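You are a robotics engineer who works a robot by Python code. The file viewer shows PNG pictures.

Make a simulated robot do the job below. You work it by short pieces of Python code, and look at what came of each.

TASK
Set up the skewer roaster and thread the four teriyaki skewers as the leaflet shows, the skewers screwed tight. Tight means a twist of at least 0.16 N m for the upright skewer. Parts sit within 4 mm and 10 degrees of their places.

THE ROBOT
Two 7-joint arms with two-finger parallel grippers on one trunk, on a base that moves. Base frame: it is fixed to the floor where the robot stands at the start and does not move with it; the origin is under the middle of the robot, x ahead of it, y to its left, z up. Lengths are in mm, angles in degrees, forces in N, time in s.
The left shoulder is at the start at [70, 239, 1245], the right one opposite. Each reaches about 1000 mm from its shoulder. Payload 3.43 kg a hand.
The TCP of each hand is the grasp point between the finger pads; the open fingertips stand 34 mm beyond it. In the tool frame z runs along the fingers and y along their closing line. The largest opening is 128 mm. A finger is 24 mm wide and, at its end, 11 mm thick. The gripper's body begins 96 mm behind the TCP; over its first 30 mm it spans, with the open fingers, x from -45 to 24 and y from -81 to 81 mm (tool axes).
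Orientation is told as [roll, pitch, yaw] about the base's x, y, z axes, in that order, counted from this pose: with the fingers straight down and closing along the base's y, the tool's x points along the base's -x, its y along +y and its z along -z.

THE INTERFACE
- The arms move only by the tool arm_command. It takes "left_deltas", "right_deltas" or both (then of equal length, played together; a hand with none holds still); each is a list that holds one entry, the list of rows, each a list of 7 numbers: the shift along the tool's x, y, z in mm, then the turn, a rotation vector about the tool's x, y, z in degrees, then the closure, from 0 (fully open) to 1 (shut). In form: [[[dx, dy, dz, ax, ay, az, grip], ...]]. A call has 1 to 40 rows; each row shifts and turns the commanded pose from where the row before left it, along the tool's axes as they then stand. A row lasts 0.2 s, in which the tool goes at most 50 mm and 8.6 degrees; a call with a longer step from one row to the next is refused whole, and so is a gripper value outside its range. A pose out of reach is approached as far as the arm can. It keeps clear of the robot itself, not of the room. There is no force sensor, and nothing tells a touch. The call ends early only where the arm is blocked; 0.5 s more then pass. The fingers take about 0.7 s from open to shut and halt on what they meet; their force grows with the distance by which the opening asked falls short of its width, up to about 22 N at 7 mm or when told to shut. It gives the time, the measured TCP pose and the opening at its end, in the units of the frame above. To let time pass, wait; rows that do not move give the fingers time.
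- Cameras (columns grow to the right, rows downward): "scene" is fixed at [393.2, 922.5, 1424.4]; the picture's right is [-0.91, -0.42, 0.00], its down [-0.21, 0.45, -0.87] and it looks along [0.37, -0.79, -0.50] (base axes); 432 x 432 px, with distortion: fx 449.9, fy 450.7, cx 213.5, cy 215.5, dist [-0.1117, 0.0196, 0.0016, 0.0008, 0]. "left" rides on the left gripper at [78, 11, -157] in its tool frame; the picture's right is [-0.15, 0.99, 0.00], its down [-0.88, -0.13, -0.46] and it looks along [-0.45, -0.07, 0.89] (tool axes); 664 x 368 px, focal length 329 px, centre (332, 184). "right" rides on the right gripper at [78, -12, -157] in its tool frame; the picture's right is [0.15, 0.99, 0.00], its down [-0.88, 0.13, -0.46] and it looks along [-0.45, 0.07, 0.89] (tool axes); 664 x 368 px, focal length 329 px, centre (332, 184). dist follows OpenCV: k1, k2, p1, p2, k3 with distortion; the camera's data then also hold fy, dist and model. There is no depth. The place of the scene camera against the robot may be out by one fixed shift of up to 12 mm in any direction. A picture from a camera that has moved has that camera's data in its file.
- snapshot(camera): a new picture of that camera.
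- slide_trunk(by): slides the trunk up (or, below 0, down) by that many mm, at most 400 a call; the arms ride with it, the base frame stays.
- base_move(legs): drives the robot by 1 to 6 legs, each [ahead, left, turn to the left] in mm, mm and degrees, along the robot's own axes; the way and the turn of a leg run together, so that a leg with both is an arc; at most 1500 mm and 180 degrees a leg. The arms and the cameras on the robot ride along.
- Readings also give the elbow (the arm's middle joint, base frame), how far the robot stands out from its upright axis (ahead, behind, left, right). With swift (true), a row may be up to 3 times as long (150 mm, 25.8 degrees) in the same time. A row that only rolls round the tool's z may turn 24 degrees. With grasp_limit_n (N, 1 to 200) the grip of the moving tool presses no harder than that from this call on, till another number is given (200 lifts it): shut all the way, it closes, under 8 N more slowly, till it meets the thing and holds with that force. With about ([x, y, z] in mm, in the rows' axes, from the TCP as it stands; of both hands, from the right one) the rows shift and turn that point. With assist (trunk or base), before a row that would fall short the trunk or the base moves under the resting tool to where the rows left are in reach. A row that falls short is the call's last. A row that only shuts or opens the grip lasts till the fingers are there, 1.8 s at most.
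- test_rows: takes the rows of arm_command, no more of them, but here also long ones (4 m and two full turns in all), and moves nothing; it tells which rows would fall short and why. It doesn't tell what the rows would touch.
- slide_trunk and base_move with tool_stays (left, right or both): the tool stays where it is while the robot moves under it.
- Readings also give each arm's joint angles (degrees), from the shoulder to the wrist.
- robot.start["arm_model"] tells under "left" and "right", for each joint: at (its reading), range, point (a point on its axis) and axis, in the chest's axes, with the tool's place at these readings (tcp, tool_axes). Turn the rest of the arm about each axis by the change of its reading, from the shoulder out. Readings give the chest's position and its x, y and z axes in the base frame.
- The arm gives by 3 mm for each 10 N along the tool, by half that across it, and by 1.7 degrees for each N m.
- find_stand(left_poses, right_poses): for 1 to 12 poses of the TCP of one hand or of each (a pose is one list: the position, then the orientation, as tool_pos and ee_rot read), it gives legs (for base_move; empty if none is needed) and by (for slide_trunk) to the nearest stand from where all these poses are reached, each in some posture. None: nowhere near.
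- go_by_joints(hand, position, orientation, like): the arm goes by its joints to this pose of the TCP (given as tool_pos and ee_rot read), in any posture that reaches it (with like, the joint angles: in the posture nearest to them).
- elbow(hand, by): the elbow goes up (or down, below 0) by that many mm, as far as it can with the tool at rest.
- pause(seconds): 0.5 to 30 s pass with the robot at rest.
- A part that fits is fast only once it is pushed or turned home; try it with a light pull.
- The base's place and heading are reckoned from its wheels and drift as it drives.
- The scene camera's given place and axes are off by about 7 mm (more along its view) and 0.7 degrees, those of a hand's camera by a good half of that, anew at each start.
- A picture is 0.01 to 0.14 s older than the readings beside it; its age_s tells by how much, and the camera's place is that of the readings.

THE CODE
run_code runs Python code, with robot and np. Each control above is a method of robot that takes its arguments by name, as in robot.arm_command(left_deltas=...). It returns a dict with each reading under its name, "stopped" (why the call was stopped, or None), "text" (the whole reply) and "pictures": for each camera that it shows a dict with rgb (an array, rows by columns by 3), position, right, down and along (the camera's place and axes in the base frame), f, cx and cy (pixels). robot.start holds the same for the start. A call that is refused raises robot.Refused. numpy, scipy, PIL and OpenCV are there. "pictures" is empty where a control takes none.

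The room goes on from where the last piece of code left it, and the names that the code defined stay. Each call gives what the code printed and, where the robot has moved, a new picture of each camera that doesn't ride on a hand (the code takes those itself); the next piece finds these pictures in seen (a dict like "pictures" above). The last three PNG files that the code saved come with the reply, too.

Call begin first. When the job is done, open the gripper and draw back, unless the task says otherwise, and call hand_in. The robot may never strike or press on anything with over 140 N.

Request:
begin()

```text
The code runs in /workdir/runs/start0.
time: 0.0
left_tool_pos: [648.0, 242.1, 1198.3]
left_ee_rot: [0.0, 0.0, 0.0]
left_finger_gap: 127.7
left_joint angles: [96.5, 36.1, -69.9, 87.0, -85.8, 114.0, -127.3]
left_elbow: [433.0, 466.9, 1297.7]
right_tool_pos: [476.0, -211.8, 1184.5]
right_ee_rot: [-0.1, 0.1, 0.0]
right_finger_gap: 128.0
right_joint angles: [91.7, 42.3, -60.5, 121.2, -72.0, 115.1, -96.8]
right_elbow: [405.1, -507.5, 1272.4]
trunk travel left (down, up): [-725.0, 215.0]
robot x, y, heading: [0.0, -0.5, 0.2]
stands out: [705.0, 299.0, 552.0, 589.0]
chest position: [5.2, -0.7, 1244.5]
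chest axes: [[1.0, 0.0, -0.0044], [0.0, 1.0, 0.0], [0.0044, 0.0, 1.0]]
at 0 s; pictures: scene
```

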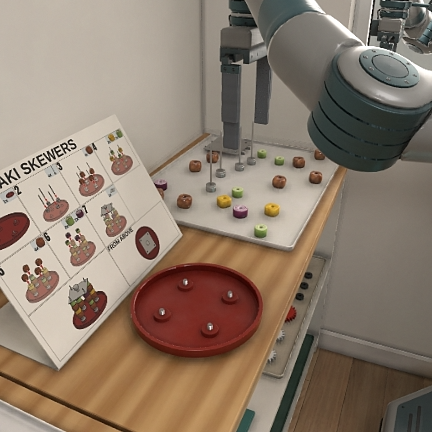

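```python
import numpy as np, cv2, json
from PIL import Image
print(robot.start.keys())
print(robot.start['text'])
print(robot.start['arm_model'])
for c in ['left','right','scene']:
    r=robot.snapshot(camera=c)
    p=r['pictures'][c]
    print({k:v for k,v in p.items() if k!='rgb'})
    im=Image.fromarray(p['rgb'])
    im=im.resize((im.width*2,im.height*2),Image.LANCZOS)
    im.save(f'{c}.png')
```

```text
dict_keys(['stopped', 'text', 'time', 'left_tool_pos', 'left_ee_rot', 'left_finger_gap', 'left_joint angles', 'left_elbow', 'right_tool_pos', 'right_ee_rot', 'right_finger_gap', 'right_joint angles', 'right_elbow', 'trunk travel left (down, up)', 'robot x, y, heading', 'stands out', 'chest position', 'chest axes', 'pictures', 'arm_model'])
time: 0.0
left_tool_pos: [648.0, 242.1, 1198.3]
left_ee_rot: [0.0, 0.0, 0.0]
left_finger_gap: 127.7
left_joint angles: [96.5, 36.1, -69.9, 87.0, -85.8, 114.0, -127.3]
left_elbow: [433.0, 466.9, 1297.7]
right_tool_pos: [476.0, -211.8, 1184.5]
right_ee_rot: [-0.1, 0.1, 0.0]
right_finger_gap: 128.0
right_joint angles: [91.7, 42.3, -60.5, 121.2, -72.0, 115.1, -96.8]
right_elbow: [405.1, -507.5, 1272.4]
trunk travel left (down, up): [-725.0, 215.0]
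robot x, y, heading: [0.0, -0.5, 0.2]
stands out: [705.0, 299.0, 552.0, 589.0]
chest position: [5.2, -0.7, 1244.5]
chest axes: [[1.0, 0.0, -0.0044], [0.0, 1.0, 0.0], [0.0044, 0.0, 1.0]]
{'left': {'at': [96.47, 36.13, -69.87, 86.99, -85.8, 114.01, -127.33], 'range': [[-66.0, 170.0], [-23.0, 147.0], [-147.0, 147.0], [2.0, 144.0], [-164.0, 164.0], [-115.0, 115.0], [-172.0, 172.0]], 'point': [[64.6, 163.3, 0.6], [64.6, 239.5, 0.6], [167.7, 315.3, 12.8], [424.8, 467.3, 54.4], [509.5, 409.6, 101.0], [635.5, 243.3, 195.1], [636.0, 243.3, 140.1]], 'axis': [[0.0, -1.0, 0.0], [-0.1169, 0.0, 0.9931], [-0.8022, -0.5896, -0.0944], [0.3114, -0.2781, -0.9087], [-0.5509, 0.7264, -0.411], [0.7951, 0.6065, 0.0062], [-0.0077, -0.0001, 1.0]], 'slides': [False, False, False, False, False, False, False], 'tcp': [637.4, 243.4, -40.9], 'tool_axes': [[-1.0, -0.0001, -0.0077], [-0.0001, 1.0, 0.0001], [0.0077, 0.0001, -1.0]]}, 'right': {'at': [91.72, 42.33, -60.51, 121.17, -72.01, 115.11, -96.83], 'range': [[-66.0, 170.0], [-23.0, 147.0], [-147.0, 147.0], [2.0, 144.0], [-164.0, 164.0], [-115.0, 115.0], [-172.0, 172.0]], 'point': [[64.6, -163.2, 0.7], [64.6, -239.4, 0.7], [159.5, -325.9, 3.9], [399.6, -506.9, 28.3], [441.1, -418.0, 83.4], [465.0, -212.2, 180.7], [465.4, -212.2, 125.7]], 'axis': [[0.0, -1.0, 0.0], [0.0344, 0.0, -0.9994], [0.7388, -0.6734, 0.0255], [-0.3613, -0.3639, 0.8585], [0.1044, 0.8991, 0.425], [-0.9929, 0.1189, -0.0077], [0.0077, -0.0002, -1.0]], 'slides': [False, False, False, False, False, False, False], 'tcp': [466.8, -212.2, -55.3], 'tool_axes': [[-1.0, -0.0001, -0.0077], [-0.0001, 1.0, -0.0002], [0.0077, -0.0002, -1.0]]}}
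{'position': array([ 569.5,  253.5, 1354.4]), 'right': array([ 1.472e-01,  9.891e-01, -7.000e-04]), 'down': array([ 0.8813, -0.1308,  0.454 ]), 'along': array([ 0.449 , -0.0675, -0.891 ]), 'f': 328.8, 'cx': 332.0, 'cy': 184.0, 'age_s': 0.056}
{'position': array([ 400.2, -223.1, 1341.6]), 'right': array([-1.476e-01,  9.890e-01,  6.000e-04]), 'down': array([0.8807, 0.1312, 0.4552]), 'along': array([ 0.4502,  0.0677, -0.8904]), 'f': 328.8, 'cx': 332.0, 'cy': 184.0, 'age_s': 0.046}
{'position': array([ 393.2,  922.5, 1424.4]), 'right': array([-0.9071, -0.4209,  0.    ]), 'down': array([-0.2094,  0.4513, -0.8675]), 'along': array([ 0.3651, -0.7869, -0.4975]), 'f': 449.9, 'cx': 213.5, 'cy': 215.5, 'fy': 450.7, 'dist': array([-0.1117,  0.0196,  0.0016,  0.0008,  0.    ]), 'model': 'radial', 'age_s': 0.031}
at 0 s; pictures: left.png, right.png, scene.png
```

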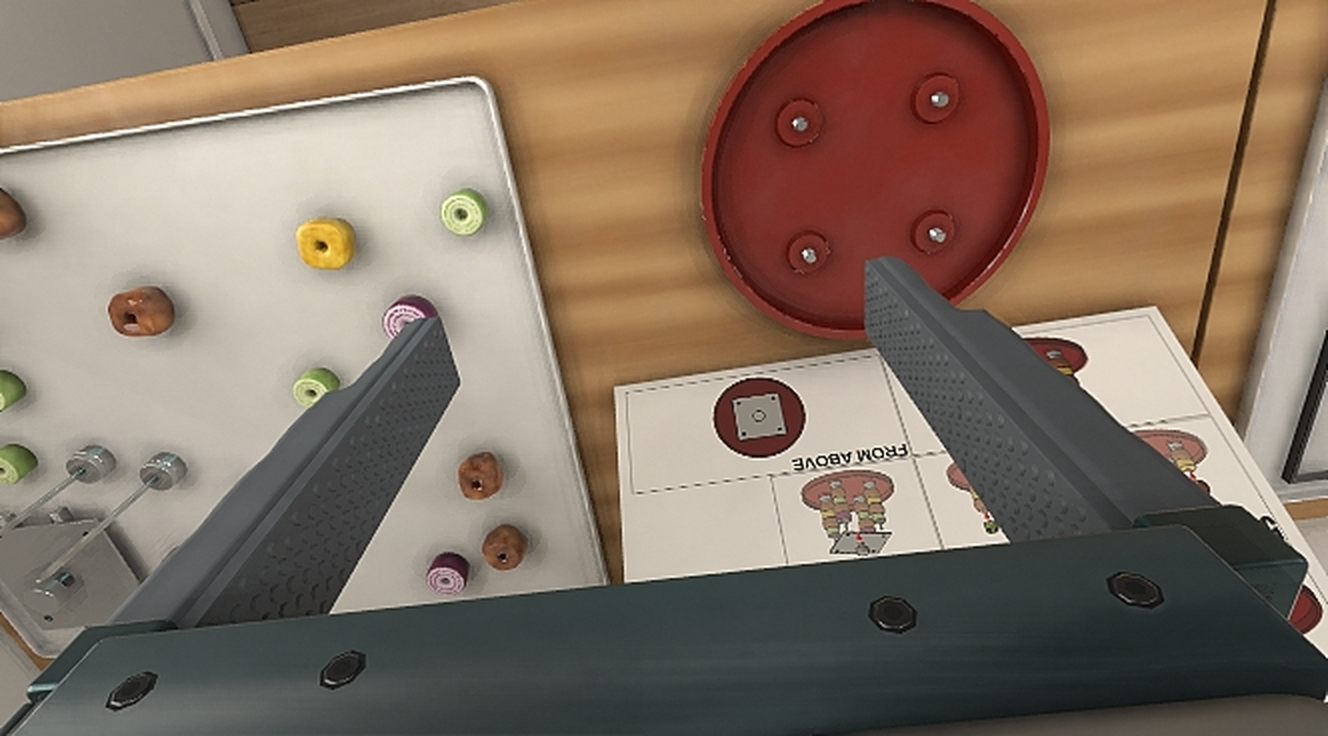

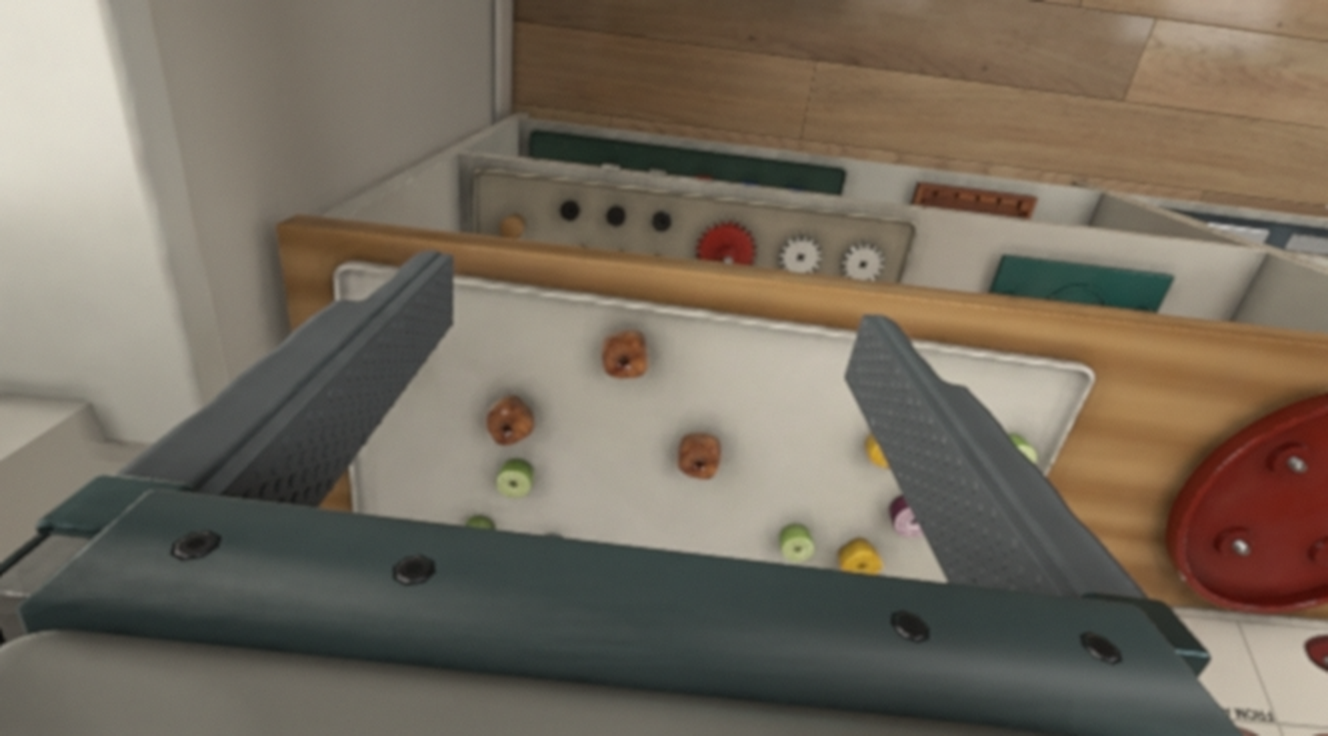

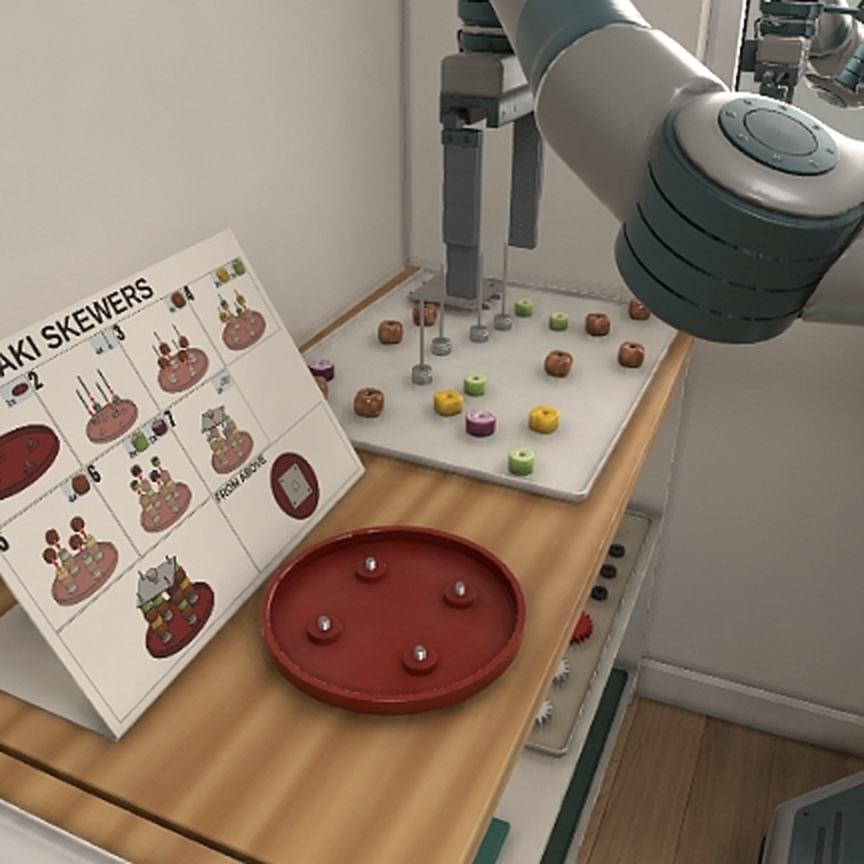

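```python
from scipy.spatial.transform import Rotation as Rot
import time, pickle
R0=np.diag([-1.,1.,-1.])
def rpy2R(rpy): return Rot.from_euler('xyz',rpy,degrees=True).as_matrix()@R0
def R2rpy(R): return Rot.from_matrix(R@R0.T).as_euler('xyz',degrees=True)
def ray(p,u,v):
    if 'dist' in p:
        K=np.array([[p['f'],0,p['cx']],[0,p.get('fy',p['f']),p['cy']],[0,0,1]])
        x,y=cv2.undistortPoints(np.array([[[u,v]]],float),K,np.array(p['dist'],float))[0,0]
    else:
        x,y=(u-p['cx'])/p['f'],(v-p['cy'])/p['f']
    d=p['along']+x*p['right']+y*p['down']
    return np.array(p['position'],float),d/np.linalg.norm(d)
def proj(p,X):
    X=np.atleast_2d(np.array(X,float))-p['position']
    z=X@p['along']; x=X@p['right']/z; y=X@p['down']/z
    if 'dist' in p:
        k1,k2,p1,p2,k3=p['dist']; r2=x*x+y*y; s=1+k1*r2+k2*r2*r2+k3*r2**3
        x,y=x*s+2*p1*x*y+p2*(r2+2*x*x), y*s+p1*(r2+2*y*y)+2*p2*x*y
    return np.stack([p['cx']+p['f']*x,p['cy']+p.get('fy',p['f'])*y],-1).squeeze()
def onz(p,u,v,z):
    o,d=ray(p,u,v); return o+d*(z-o[2])/d[2]
def tri(obs):
    A=np.zeros((3,3));b=np.zeros(3);rs=[]
    for p,u,v in obs:
        o,d=ray(p,u,v);M=np.eye(3)-np.outer(d,d);A+=M;b+=M@o;rs.append((o,M))
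    X=np.linalg.solve(A,b)
    return X,[round(float(np.linalg.norm(M@(X-o))),2) for o,M in rs]
PICS={}
LAST={}
def snap(c,name=None,save=True,scale=2,rot=False):
    r=robot.snapshot(camera=c); p=r['pictures'][c]
    for k in r:
        if k not in('pictures','text'): LAST[k]=r[k]
    if c!='scene':
        try: p['tcp']=np.array(LAST[c+'_tool_pos']);p['rpy']=np.array(LAST[c+'_ee_rot']);p['gap']=LAST[c+'_finger_gap']
        except Exception as e: print('nokeys',e)
    p['cam']=c
    if name: PICS[name]=p
    if save:
        im=Image.fromarray(p['rgb'])
        if rot: im=im.rotate(180)
        im.resize((im.width*scale,im.height*scale),Image.LANCZOS).save(f'{name or c}.png')
    return p
r=robot.snapshot(camera='left'); print(r.keys()); print(r['text'])
L0=snap('left','L0',False);R0p=snap('right','R0',False);S0=snap('scene','S0',False)
np.set_printoptions(precision=2,suppress=True)
for a,b in [((800,123),(460,589)),((939,99),(420,653)),((809,255),(371,564)),((936,234),(324,623)),((462,213),(521,455)),((321,246),(544,413)),((131,316),(559,357))]:
    print(tri([(L0,a[0]/2,a[1]/2),(S0,b[0]/2,b[1]/2)]))
print(tri([(L0,800/2,123/2),(R0p,1297/2,464/2)]),tri([(L0,809/2,255/2),(R0p,1241/2,547/2)]),tri([(L0,131/2,316/2),(R0p,700/2,464/2)]))
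print('leaflet')
for a,b in [((615,386),(365,472)),((1155,307),(117,740))]:
    print(tri([(L0,a[0]/2,a[1]/2),(S0,b[0]/2,b[1]/2)]))
```

```text
dict_keys(['stopped', 'text', 'taken', 'pictures'])
taken
nokeys 'left_tool_pos'
nokeys 'right_tool_pos'
(array([634.18, 333.77, 895.16]), [0.78, 0.78])
(array([632.36, 423.52, 895.28]), [1.13, 1.13])
(array([724.91, 335.28, 894.98]), [1.0, 1.0])
(array([723.03, 425.23, 895.02]), [0.68, 0.68])
(array([659.03,  98.77, 900.74]), [0.39, 0.39])
(array([667.23,  -7.17, 899.78]), [0.4, 0.4])
(array([ 697.98, -166.88,  900.71]), [1.17, 1.17])
(array([634.06, 333.  , 900.83]), [0.09, 0.09]) (array([722.84, 334.55, 901.79]), [0.78, 0.78]) (array([ 692.26, -150.65,  918.97]), [0.58, 0.58])
leaflet
(array([817.8 , 175.3 , 880.51]), [0.9, 0.9])
(array([809.19, 598.29, 882.  ]), [1.58, 1.58])
at 0 s; pictures: none, as the robot has not moved
```

```python
LAST={k:v for k,v in robot.start.items() if k not in('pictures','text')}
GRIP={'left':0.0,'right':0.0}
def upd(r):
    for k in r:
        if k not in('pictures','text'): LAST[k]=r[k]
    if r.get('stopped'): print('STOPPED:',r['stopped'])
    return r
def pose(h): return np.array(LAST[h+'_tool_pos'],float),rpy2R(LAST[h+'_ee_rot'])
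def st(h=None):
    for hh in ([h] if h else ['left','right']):
        print(hh,LAST[hh+'_tool_pos'],LAST[hh+'_ee_rot'],'gap',LAST[hh+'_finger_gap'],'q',LAST[hh+'_joint angles'],'t',LAST['time'])
def mkrows(p0,Ra,p1,Rb,g,step=40,astep=8,nmin=1):
    rv=Rot.from_matrix(Ra.T@Rb).as_rotvec(degrees=True)
    d=np.array(p1,float)-p0
    n=max(nmin,int(np.ceil(np.linalg.norm(d)/step)),int(np.ceil(np.linalg.norm(rv)/astep)))
    rows=[];R=Ra.copy()
    for i in range(n):
        rows.append([*map(float,R.T@d/n),*map(float,rv/n),float(g)])
        R=R@Rot.from_rotvec(rv/n,degrees=True).as_matrix()
    return rows
def send(h,rows,**kw):
    r=None
    for i in range(0,len(rows),40):
        r=upd(robot.arm_command(**{h+'_deltas':[rows[i:i+40]]},**kw))
        if r.get('stopped'): break
    return r
def test(h,pos,rpy):
    p0,Ra=pose(h)
    rows=mkrows(p0,Ra,pos,rpy2R(rpy),GRIP[h])
    print(robot.test_rows(**{h+'_deltas':[rows[:40]]})['text'])
test('left',[660,390,1150],[0,-35,0])
o,d=ray(S0,116,114.5); print(o+d*(175-o[1])/d[1])
```

```text
every row is in reach
[ 966.9   175.   1142.47]
at 0 s; pictures: scene
```

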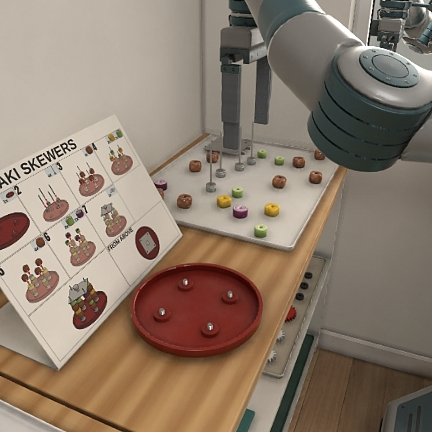

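```python
CAMT={'left':np.array([78.,11,-157]),'right':np.array([78.,-12,-157])}
def move(h,pos=None,rpy=None,g=None,step=40,astep=8,R=None,fix=0,quiet=False,**kw):
    if g is not None: GRIP[h]=g
    p0,Ra=pose(h)
    p1=p0 if pos is None else np.array(pos,float)
    Rb=R if R is not None else (Ra if rpy is None else rpy2R(rpy))
    r=send(h,mkrows(p0,Ra,p1,Rb,GRIP[h],step,astep),**kw)
    for i in range(fix):
        p0,Ra=pose(h)
        if r.get('stopped') or (np.linalg.norm(p0-p1)<0.35 and Rot.from_matrix(Ra.T@Rb).magnitude()<np.radians(0.25)): break
        r=send(h,mkrows(p0,Ra,p1,Rb,GRIP[h],step,astep),**kw)
    if not quiet: st(h)
    return r
def tcp_for_cam(h,cam,rpy): return np.array(cam,float)-rpy2R(rpy)@CAMT[h]
C=np.array([891,387,1011.]);N=np.array([-0.866,0,0.5])
t=tcp_for_cam('left',C+N*380,[0,-41,0]);print(t)
r=move('left',t,[0,-41,0]); print(r['text'])
p=snap('left','leaf0',rot=True)
```

```text
[ 723.79  376.   1133.68]
left [722.2, 377.3, 1135.5] [0.1, -40.8, 0.0] gap 127.7 q [87.6, 59.7, -75.8, 106.3, -117.7, 73.6, -132.0] t 1.9
time: 1.9
left_tool_pos: [722.2, 377.3, 1135.5]
left_ee_rot: [0.1, -40.8, 0.0]
left_finger_gap: 127.7
left_joint angles: [87.6, 59.7, -75.8, 106.3, -117.7, 73.6, -132.0]
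left_elbow: [317.2, 593.5, 1244.1]
right_tool_pos: [476.4, -211.7, 1184.8]
right_ee_rot: [-0.1, 0.1, 0.0]
right_finger_gap: 128.0
right_joint angles: [91.5, 42.3, -60.6, 121.2, -72.2, 115.0, -96.9]
right_elbow: [404.2, -507.3, 1271.4]
left joints allow a turn about the tool's z of: [40.0, -340.0]
trunk travel left (down, up): [-725.0, 215.0]
robot x, y, heading: [0.0, -0.5, 0.2]
stands out: [754.0, 299.0, 673.0, 588.0]
chest position: [4.8, 0.2, 1246.7]
chest axes: [[1.0, -0.0001, -0.0039], [0.0001, 1.0, -0.0006], [0.0039, 0.0006, 1.0]]
at 2 s; pictures: scene, leaf0.png
```

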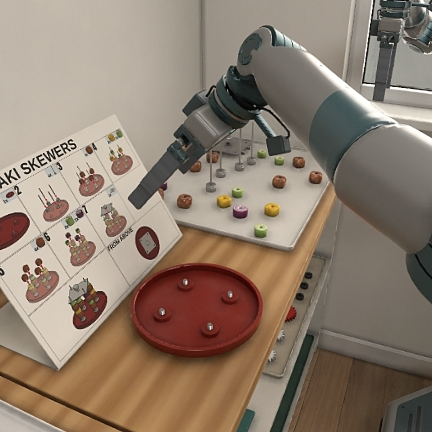

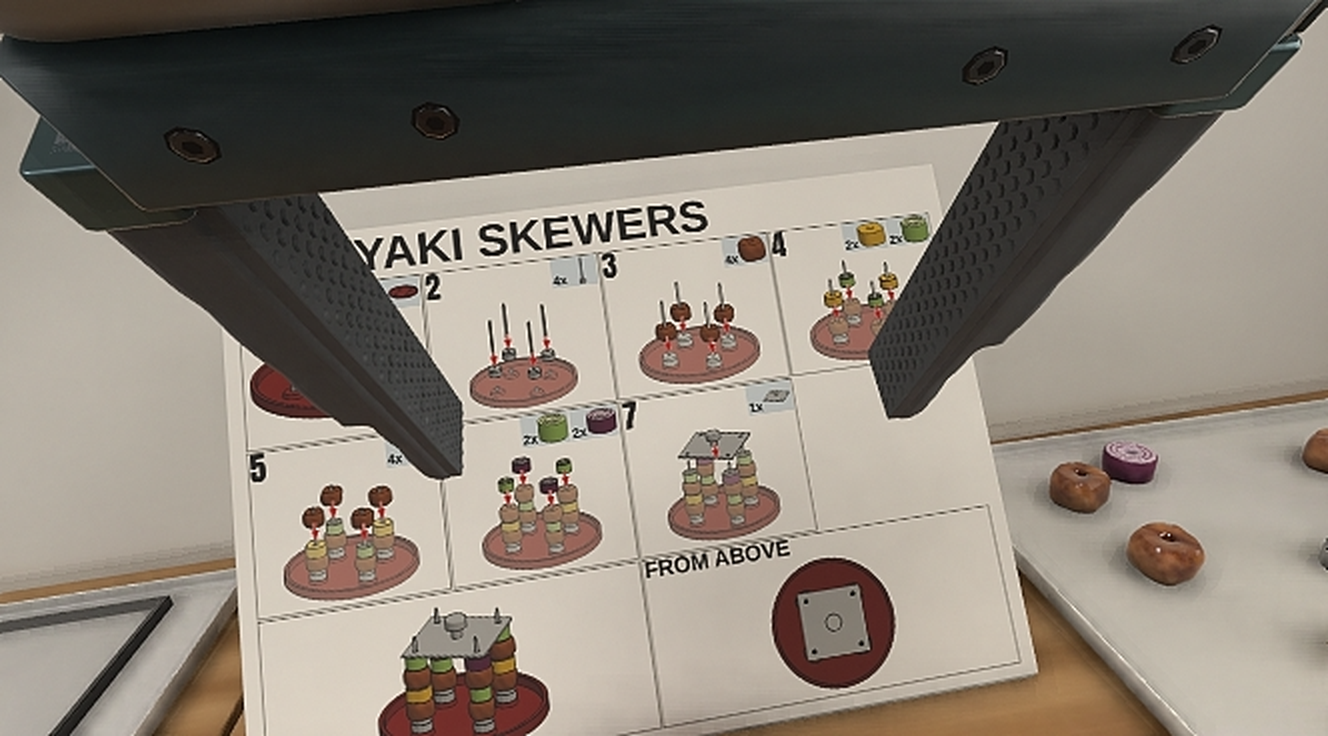

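```python
U=np.array([0.5,0,0.866]);Y=np.array([0,1.,0])
def rect(p,c,w,hh,s=5):
    a,b=np.meshgrid((np.arange(w*s)/s-w/2),(np.arange(hh*s)/s-hh/2))
    X=c+(-Y)*a[...,None]+(-U)*b[...,None]
    uv=proj(p,X.reshape(-1,3)).reshape(*a.shape,2).astype(np.float32)
    return cv2.remap(p['rgb'],uv[...,0],uv[...,1],cv2.INTER_CUBIC)
for i,(dy,du) in enumerate([(100,65),(-100,65),(-20,10)]):
    c=C+Y*dy+U*du
    move('left',tcp_for_cam('left',c+N*250+Y*15,[0,-41,0]),[0,-41,0])
    p=snap('left',f'leaf{i+1}',save=False)
    Image.fromarray(rect(p,c-U*10,260,190,5)).save(f'leaf{i+1}.png')
```

```text
left [869.9, 491.3, 1123.5] [0.1, -41.0, -0.2] gap 127.7 q [87.5, 48.1, -74.2, 62.8, -108.3, 61.5, -164.8] t 4.4
left [866.8, 290.1, 1127.9] [-0.4, -41.3, 0.4] gap 127.7 q [88.8, 37.5, -77.7, 77.2, -120.2, 69.0, -138.0] t 6.1
left [844.0, 369.6, 1076.2] [0.2, -41.0, -0.1] gap 127.7 q [83.9, 46.5, -77.9, 81.0, -119.8, 63.1, -141.8] t 7.2
at 7 s; pictures: scene, leaf1.png, leaf2.png, leaf3.png
```

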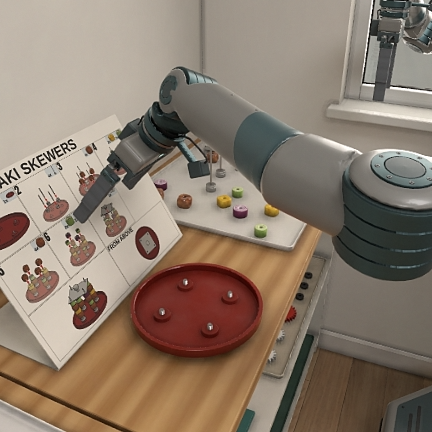

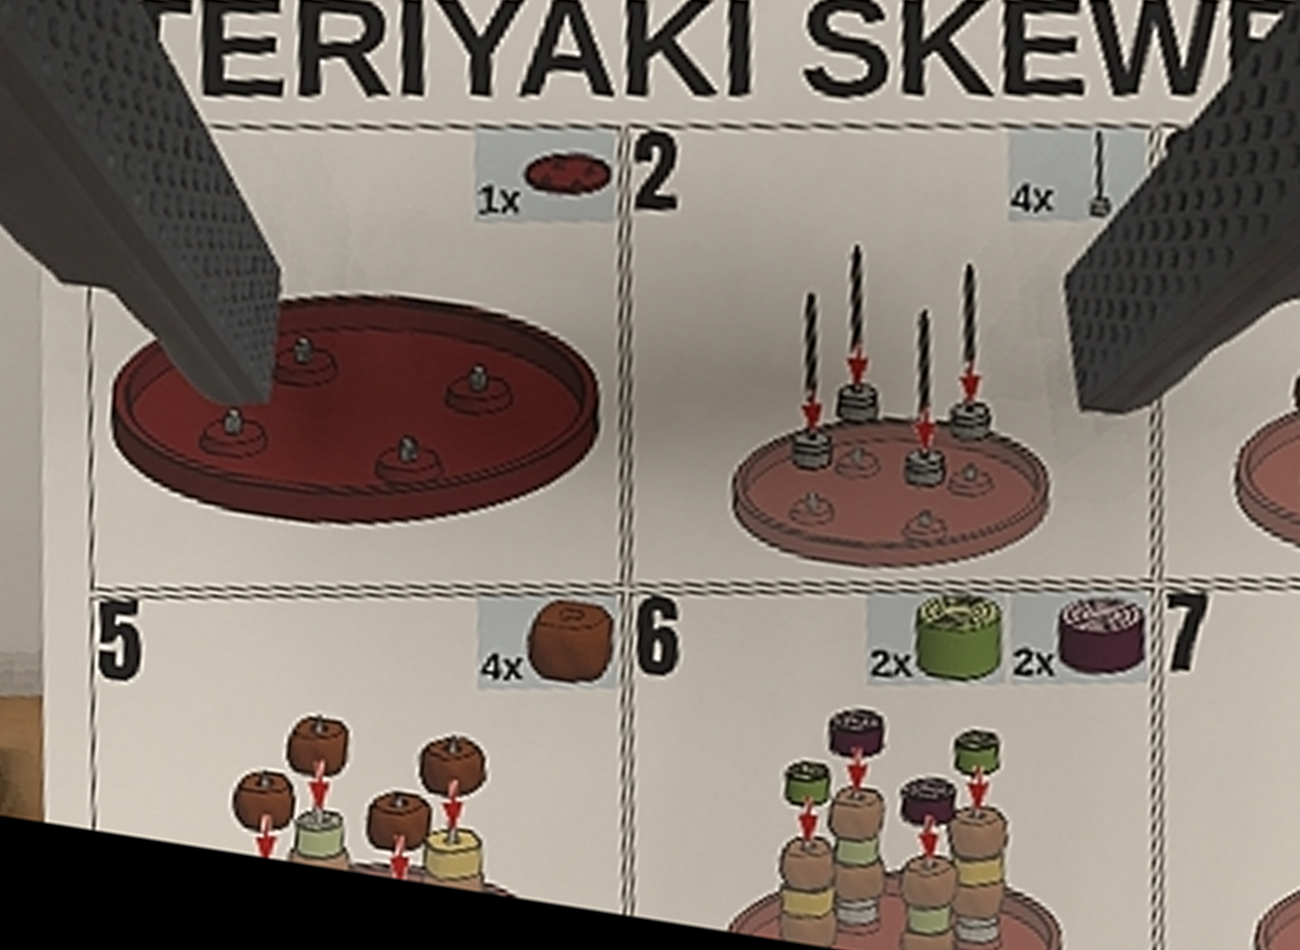

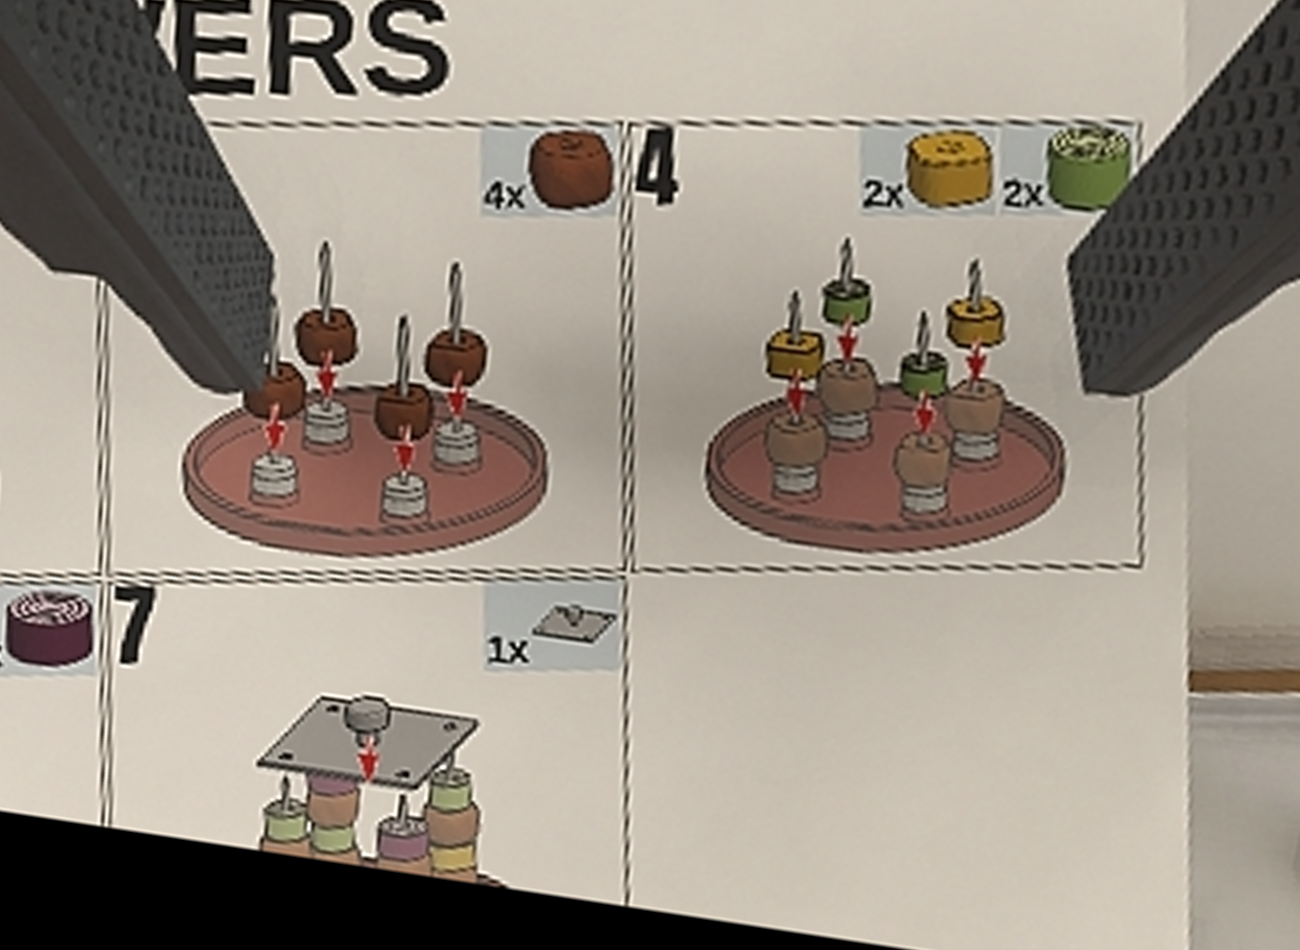

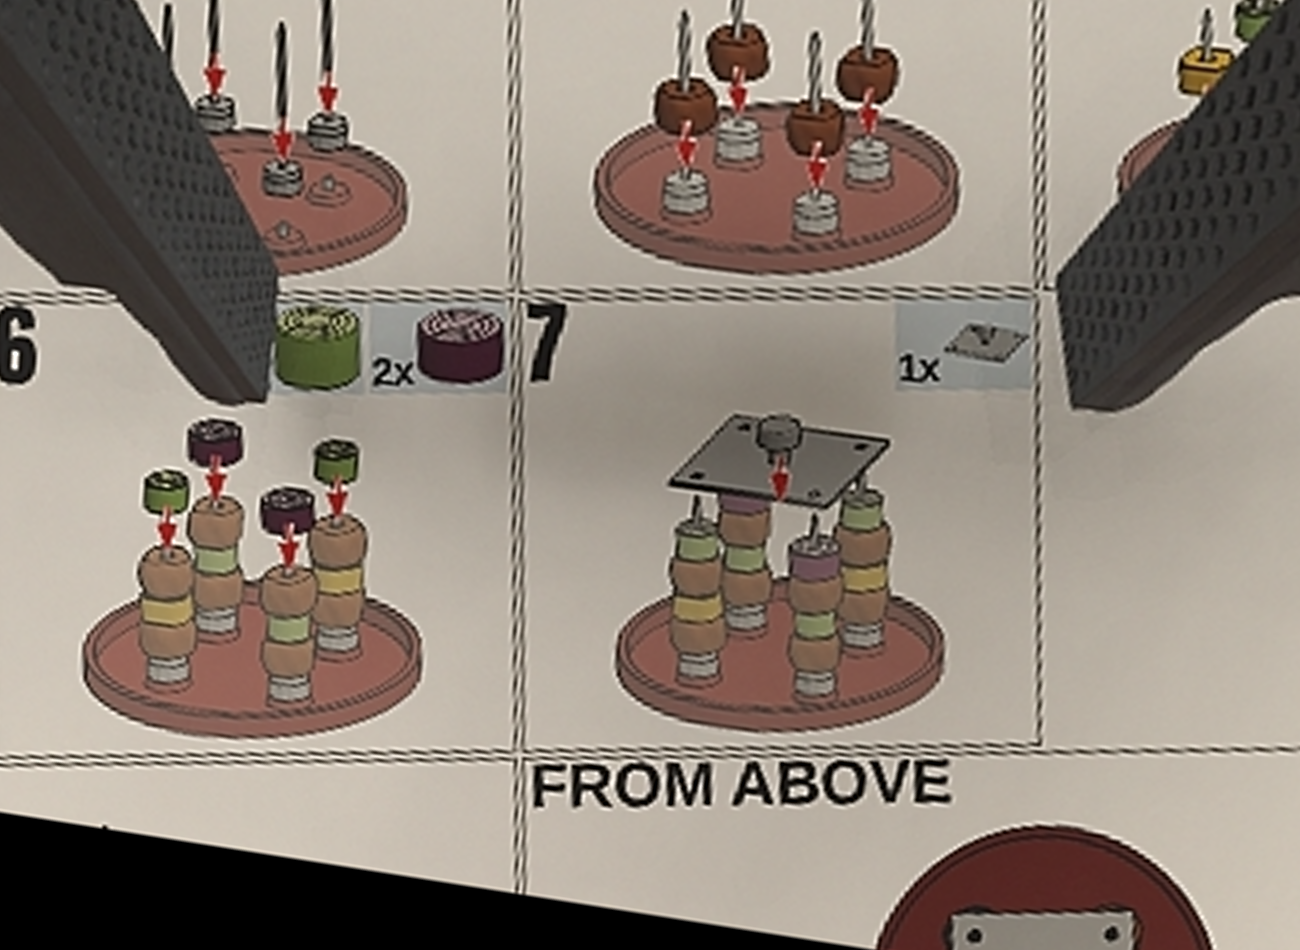

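```python
for i,(dy,du) in enumerate([(95,-55),(-95,-55)]):
    c=C+Y*dy+U*du
    move('left',tcp_for_cam('left',c+N*250+Y*15,[0,-41,0]),[0,-41,0])
    p=snap('left',f'leaf{i+4}',save=False)
    Image.fromarray(rect(p,c-U*20,230,150,6)).save(f'leaf{i+4}.png')
```

```text
left [806.9, 488.6, 1020.3] [0.0, -40.8, 0.0] gap 127.7 q [77.6, 57.5, -77.1, 80.1, -114.6, 53.5, -152.6] t 8.6
left [811.2, 291.5, 1022.3] [0.3, -40.8, -0.1] gap 127.7 q [78.6, 43.6, -78.6, 90.9, -129.6, 66.1, -127.9] t 10.9
at 11 s; pictures: scene, leaf4.png, leaf5.png
```

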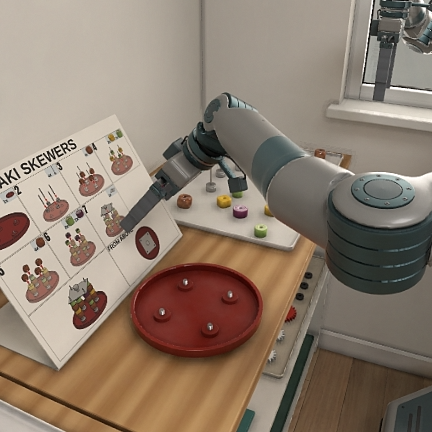

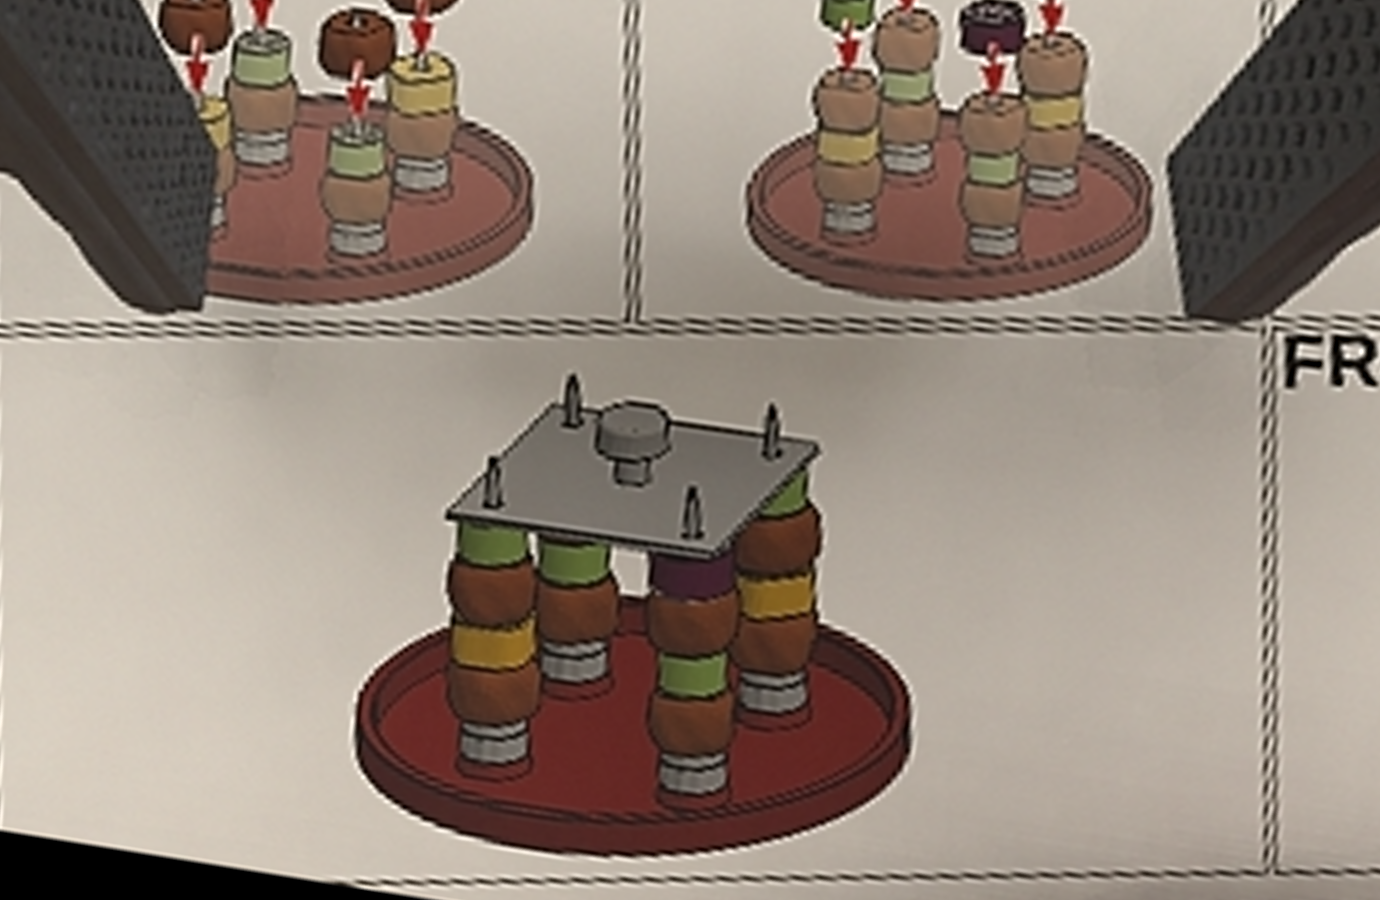

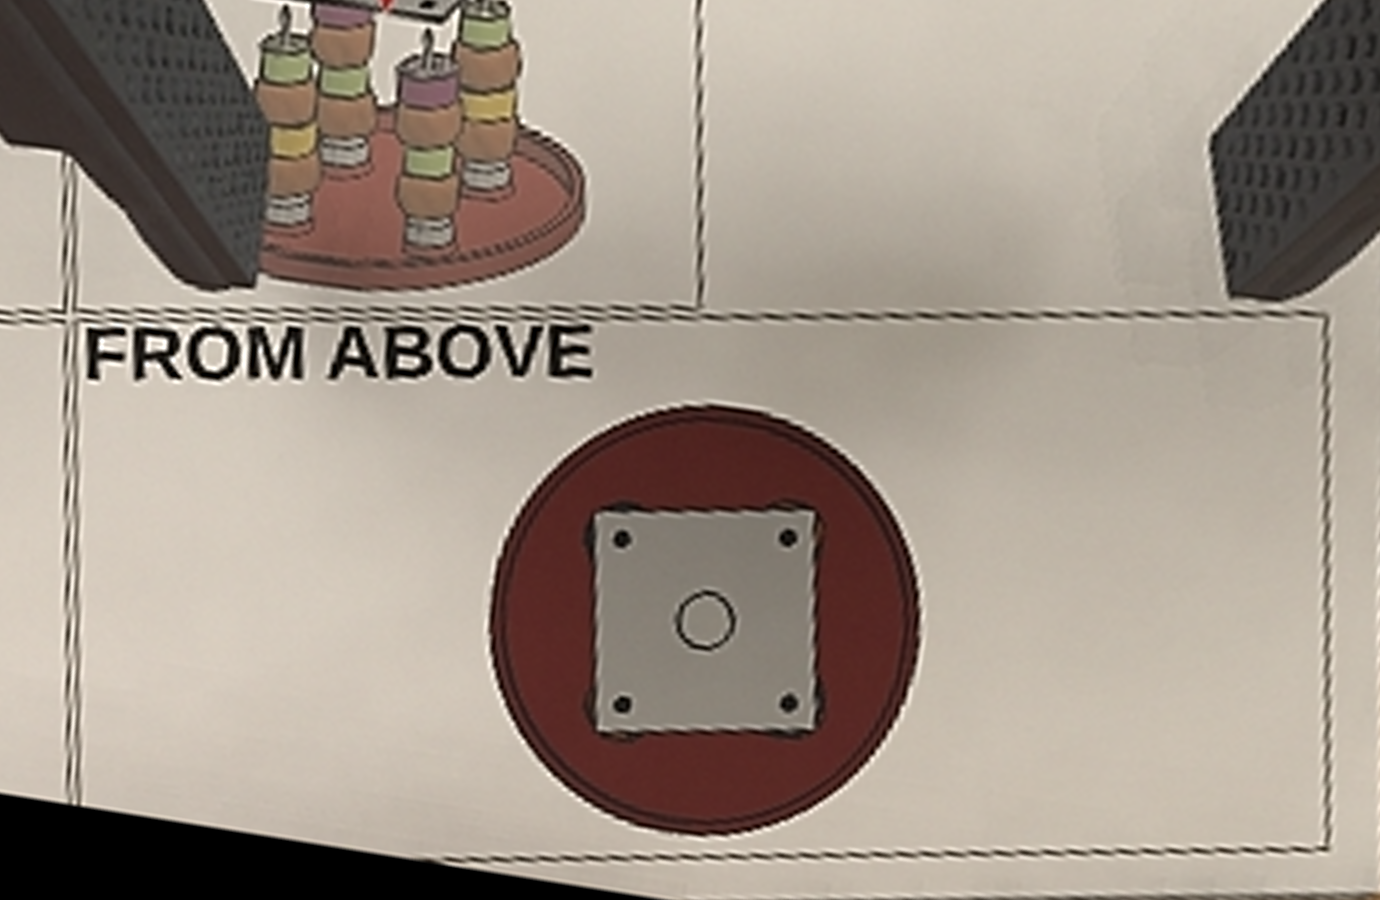

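```python
move('left',[720,250,1150],[0,-30,0])
test('left',[800,0,1180],[0,-30,0])
move('left',[800,0,1180],[0,-25,0])
p=snap('left','T1',rot=False)
```

```text
left [718.0, 254.3, 1148.8] [-0.2, -30.5, 0.2] gap 127.7 q [91.1, 44.2, -74.5, 102.5, -111.4, 88.8, -124.1] t 12.4
every row is in reach
left [798.0, -1.0, 1179.2] [-0.1, -24.6, 0.0] gap 127.7 q [97.5, 7.0, -77.7, 64.4, -109.8, 91.2, -124.8] t 14.4
at 14 s; pictures: scene, T1.png
```

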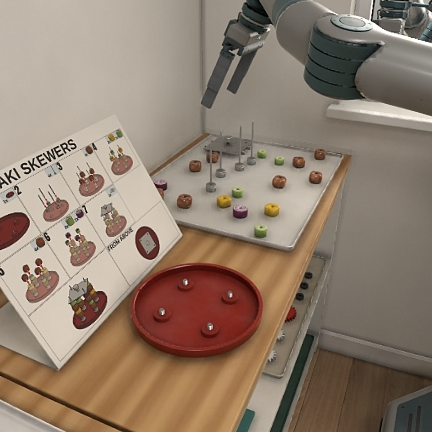

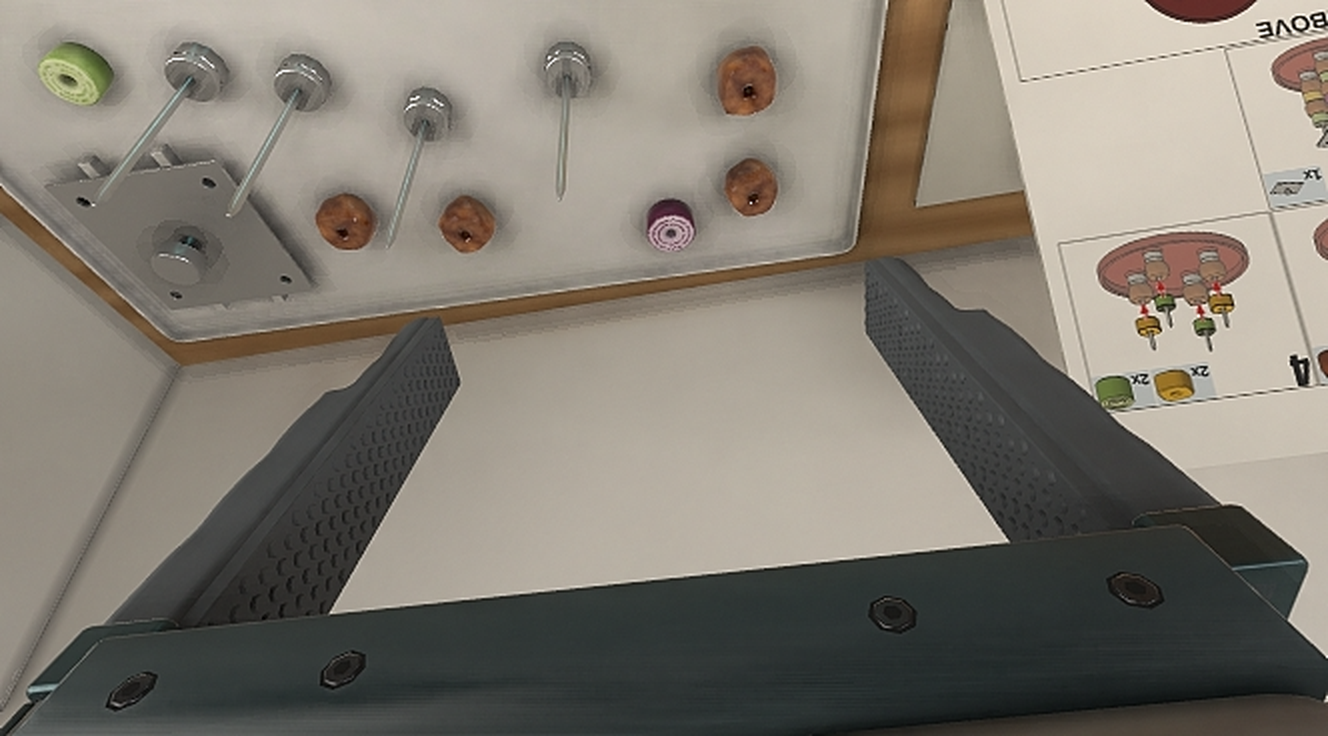

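```python
move('left',[720,-50,1130],[0,-25,0])
p=snap('left','T2')
move('left',[680,40,1130],[0,-10,0])
p=snap('left','T3')
```

```text
left [719.8, -49.5, 1130.1] [0.0, -25.1, -0.1] gap 127.7 q [93.9, 7.5, -80.0, 82.1, -111.9, 93.6, -108.1] t 16.1
left [682.5, 41.7, 1129.4] [0.0, -9.9, -0.2] gap 127.7 q [93.3, 17.0, -76.3, 85.4, -97.7, 100.9, -113.3] t 17.3
at 17 s; pictures: scene, T2.png, T3.png
```

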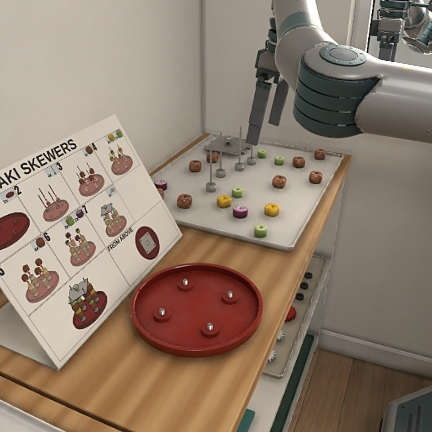

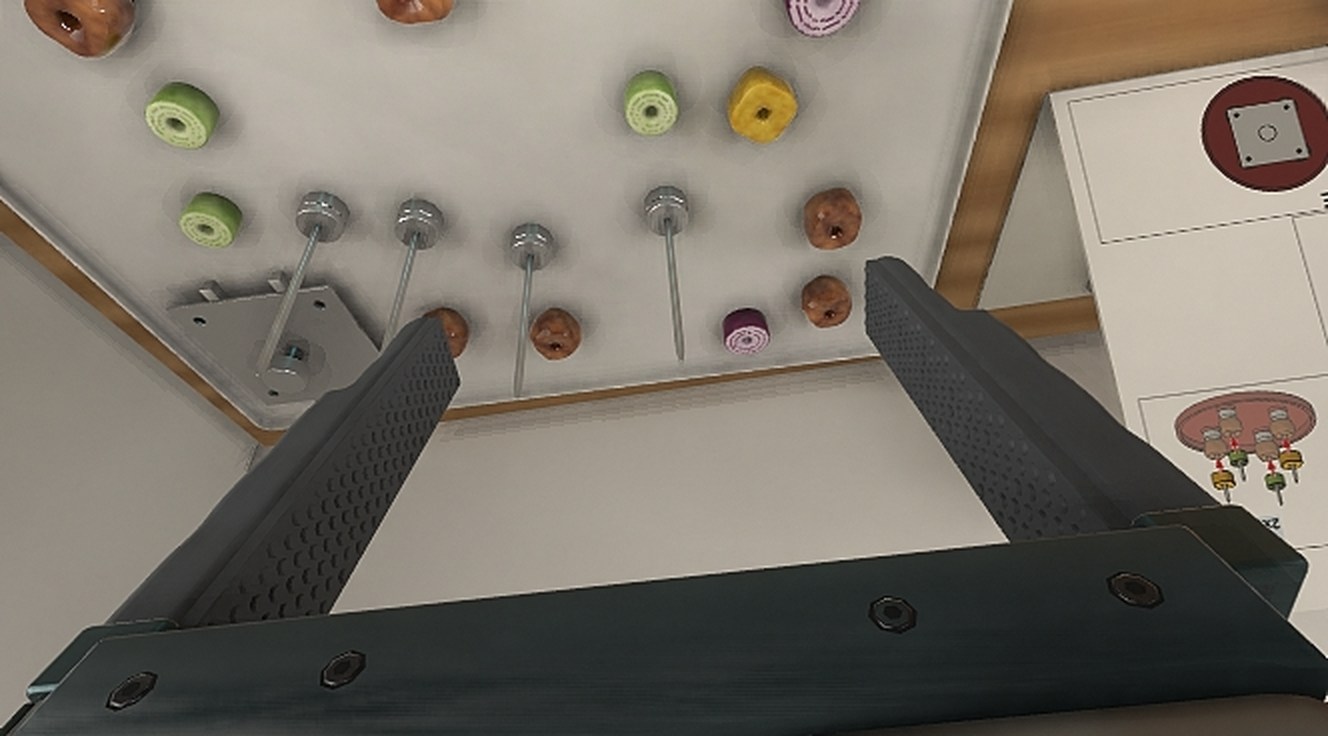

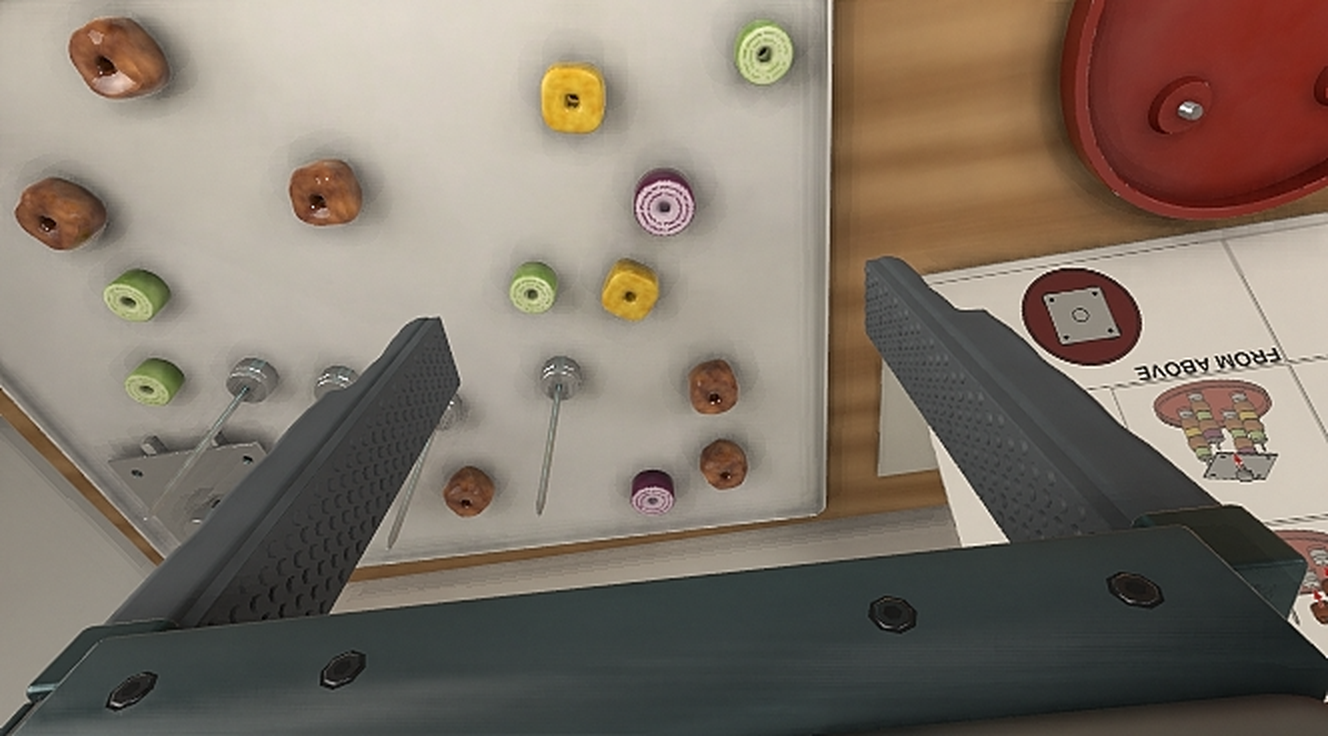

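```python
def T(*a):
    X,e=tri([(PICS[n],(u-0.5)/2,(v-0.5)/2) for n,u,v in a]); return X,e
for nm,a in {
 'tip1':[('T1',560,200),('T2',681,361),('T3',540,516)],
 'hubtop1':[('T1',567,80),('T2',668,219),('T3',559,384)],
 'tip2':[('T1',388,248),('T2',517,397),('T3',388,549)],
 'hubtop2':[('T1',424,122),('T2',530,255)],
 'tip3':[('T1',228,217),('S0',479,252)],
 'hubtop3':[('T1',298,90),('T2',416,231)],
 'tip4':[('T1',91,207),('T2',259,376)],
 'hubtop4':[('T1',190,79),('T2',317,227),('T3',246,389)],
 'onion1':[('T1',671,233),('T2',746,340),('T3',653,500)],
 'meat1':[('T1',748,92),('T2',835,232),('T3',716,398)],
 'meat2':[('T1',753,200),('T2',829,313),('T3',725,477)],
 'meat3':[('T1',465,236),('T2',556,347),('T3',466,503)],
 'leek1':[('T2',651,111),('T3',532,294),('L0',313,391)],
 'pine1':[('T3',572,101),('L0',321,246)],
 'pine2':[('T2',763,114),('T3',630,297)],
 'leek2':[('T3',764,54),('L0',462,213)],
 'leek3':[('T2',175,123),('T3',128,301)],
 'leek4':[('T1',67,80),('T2',205,228),('T3',146,389)],
 'ph1':[('T1',83,201),('T2',199,321),('T3',136,473)],
 'ph2':[('T1',208,182),('T2',318,303),('T3',247,460)],
 'ph3':[('T1',176,295),('T2',273,393)],
 'knob':[('T1',174,265),('T2',286,373)],
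 'wallcorner':[('T1',180,365),('T2',256,445)],
 'traycorner':[('T1',853,250),('T3',824,513)],
}.items(): print(nm,*T(*a))
```

```text
tip1 [ 854.24  -52.78 1022.75] [0.77, 0.33, 0.7]
hubtop1 [853.93 -53.07 905.67] [1.34, 1.22, 2.54]
tip2 [ 866.48 -146.27 1023.17] [1.0, 0.29, 1.27]
hubtop2 [ 864.94 -145.52  909.26] [0.32, 0.32]
tip3 [ 841.19 -217.2  1014.86] [0.68, 0.68]
hubtop3 [ 834.48 -210.14  906.43] [0.48, 0.48]
tip4 [ 815.95 -262.31 1027.52] [0.04, 0.04]
hubtop4 [ 815.87 -263.26  911.66] [1.32, 1.2, 0.78]
onion1 [980.1   -7.11 908.81] [1.01, 1.53, 1.59]
meat1 [876.62  53.71 914.58] [0.47, 1.54, 1.23]
meat2 [955.2   53.67 915.86] [0.97, 0.24, 1.19]
meat3 [ 946.62 -150.07  918.99] [0.8, 1.22, 1.78]
leek1 [774.02 -51.33 911.68] [1.75, 0.04, 1.78]
pine1 [664.05   0.25 913.41] [0.51, 0.51]
pine2 [786.72   8.57 912.47] [0.9, 0.9]
leek2 [657.57 101.   908.53] [0.82, 0.82]
leek3 [ 737.72 -295.07  915.16] [0.74, 0.74]
leek4 [ 804.84 -328.69  911.64] [0.93, 0.6, 1.13]
ph1 [ 881.22 -389.91  907.49] [1.42, 1.06, 1.33]
ph2 [ 884.03 -304.04  904.58] [1.08, 0.57, 0.56]
ph3 [ 972.24 -392.97  905.78] [0.68, 0.68]
knob [ 927.08 -348.57  928.1 ] [1.06, 1.06]
wallcorner [1080.49 -487.06  875.43] [2.82, 2.82]
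traycorner [1033.6   133.76  897.29] [1.03, 1.03]
at 17 s; pictures: none, as the robot has not moved
```

```python
for u,v in [(0,102),(250,55),(520,5)]: print('edge L',onz(L0,u/2,v/2,888))
for u,v in [(290,218),(900,287),(1320,328)]: print('edge R',onz(R0p,u/2,v/2,888))
for u,v in [(515,110),(515,5),(850,155),(1100,188)]: print('floor R',onz(R0p,u/2,v/2,0))
for z in (100,200,300,400): print('base',z,onz(S0,390,403,z),onz(S0,383,430,z))
print(onz(S0,322,349,0),onz(S0,432,372,0),onz(S0,285,430,0))
move('left',[560,242,1130],[0,0,0])
move('left',[560,242,1130],[0,35,0])
p=snap('left','B1')
```

```text
edge L [ 545.13 -186.57  888.  ]
edge L [542.89 -11.15 888.  ]
edge L [541.01 166.92 888.  ]
edge R [ 552.19 -462.41  888.  ]
edge R [538.62 -28.25 888.  ]
edge R [523.5  294.19 888.  ]
floor R [ 573.51 -483.94    0.  ]
floor R [ 397.25 -491.95    0.  ]
floor R [559.47 171.15   0.  ]
floor R [547.33 685.99   0.  ]
base 100 [ 251.14 -238.78  100.  ] [ 259.05 -118.82  100.  ]
base 200 [ 261.87 -151.1   200.  ] [269.18 -40.19 200.  ]
base 300 [272.6  -63.41 300.  ] [279.31  38.43 300.  ]
base 400 [283.32  24.27 400.  ] [289.44 117.06 400.  ]
[ 543.89 -494.65    0.  ] [  97.71 -548.58    0.  ] [570.95 -59.53   0.  ]
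left [561.1, 239.1, 1129.0] [0.1, -0.3, -0.1] gap 127.7 q [97.9, 45.9, -80.9, 109.8, -80.2, 101.8, -114.9] t 19.3
left [556.8, 243.0, 1131.3] [-0.2, 35.1, -0.1] gap 127.7 q [105.3, 35.4, -103.4, 82.4, -51.2, 111.2, -130.4] t 21.5
at 22 s; pictures: scene, B1.png
```

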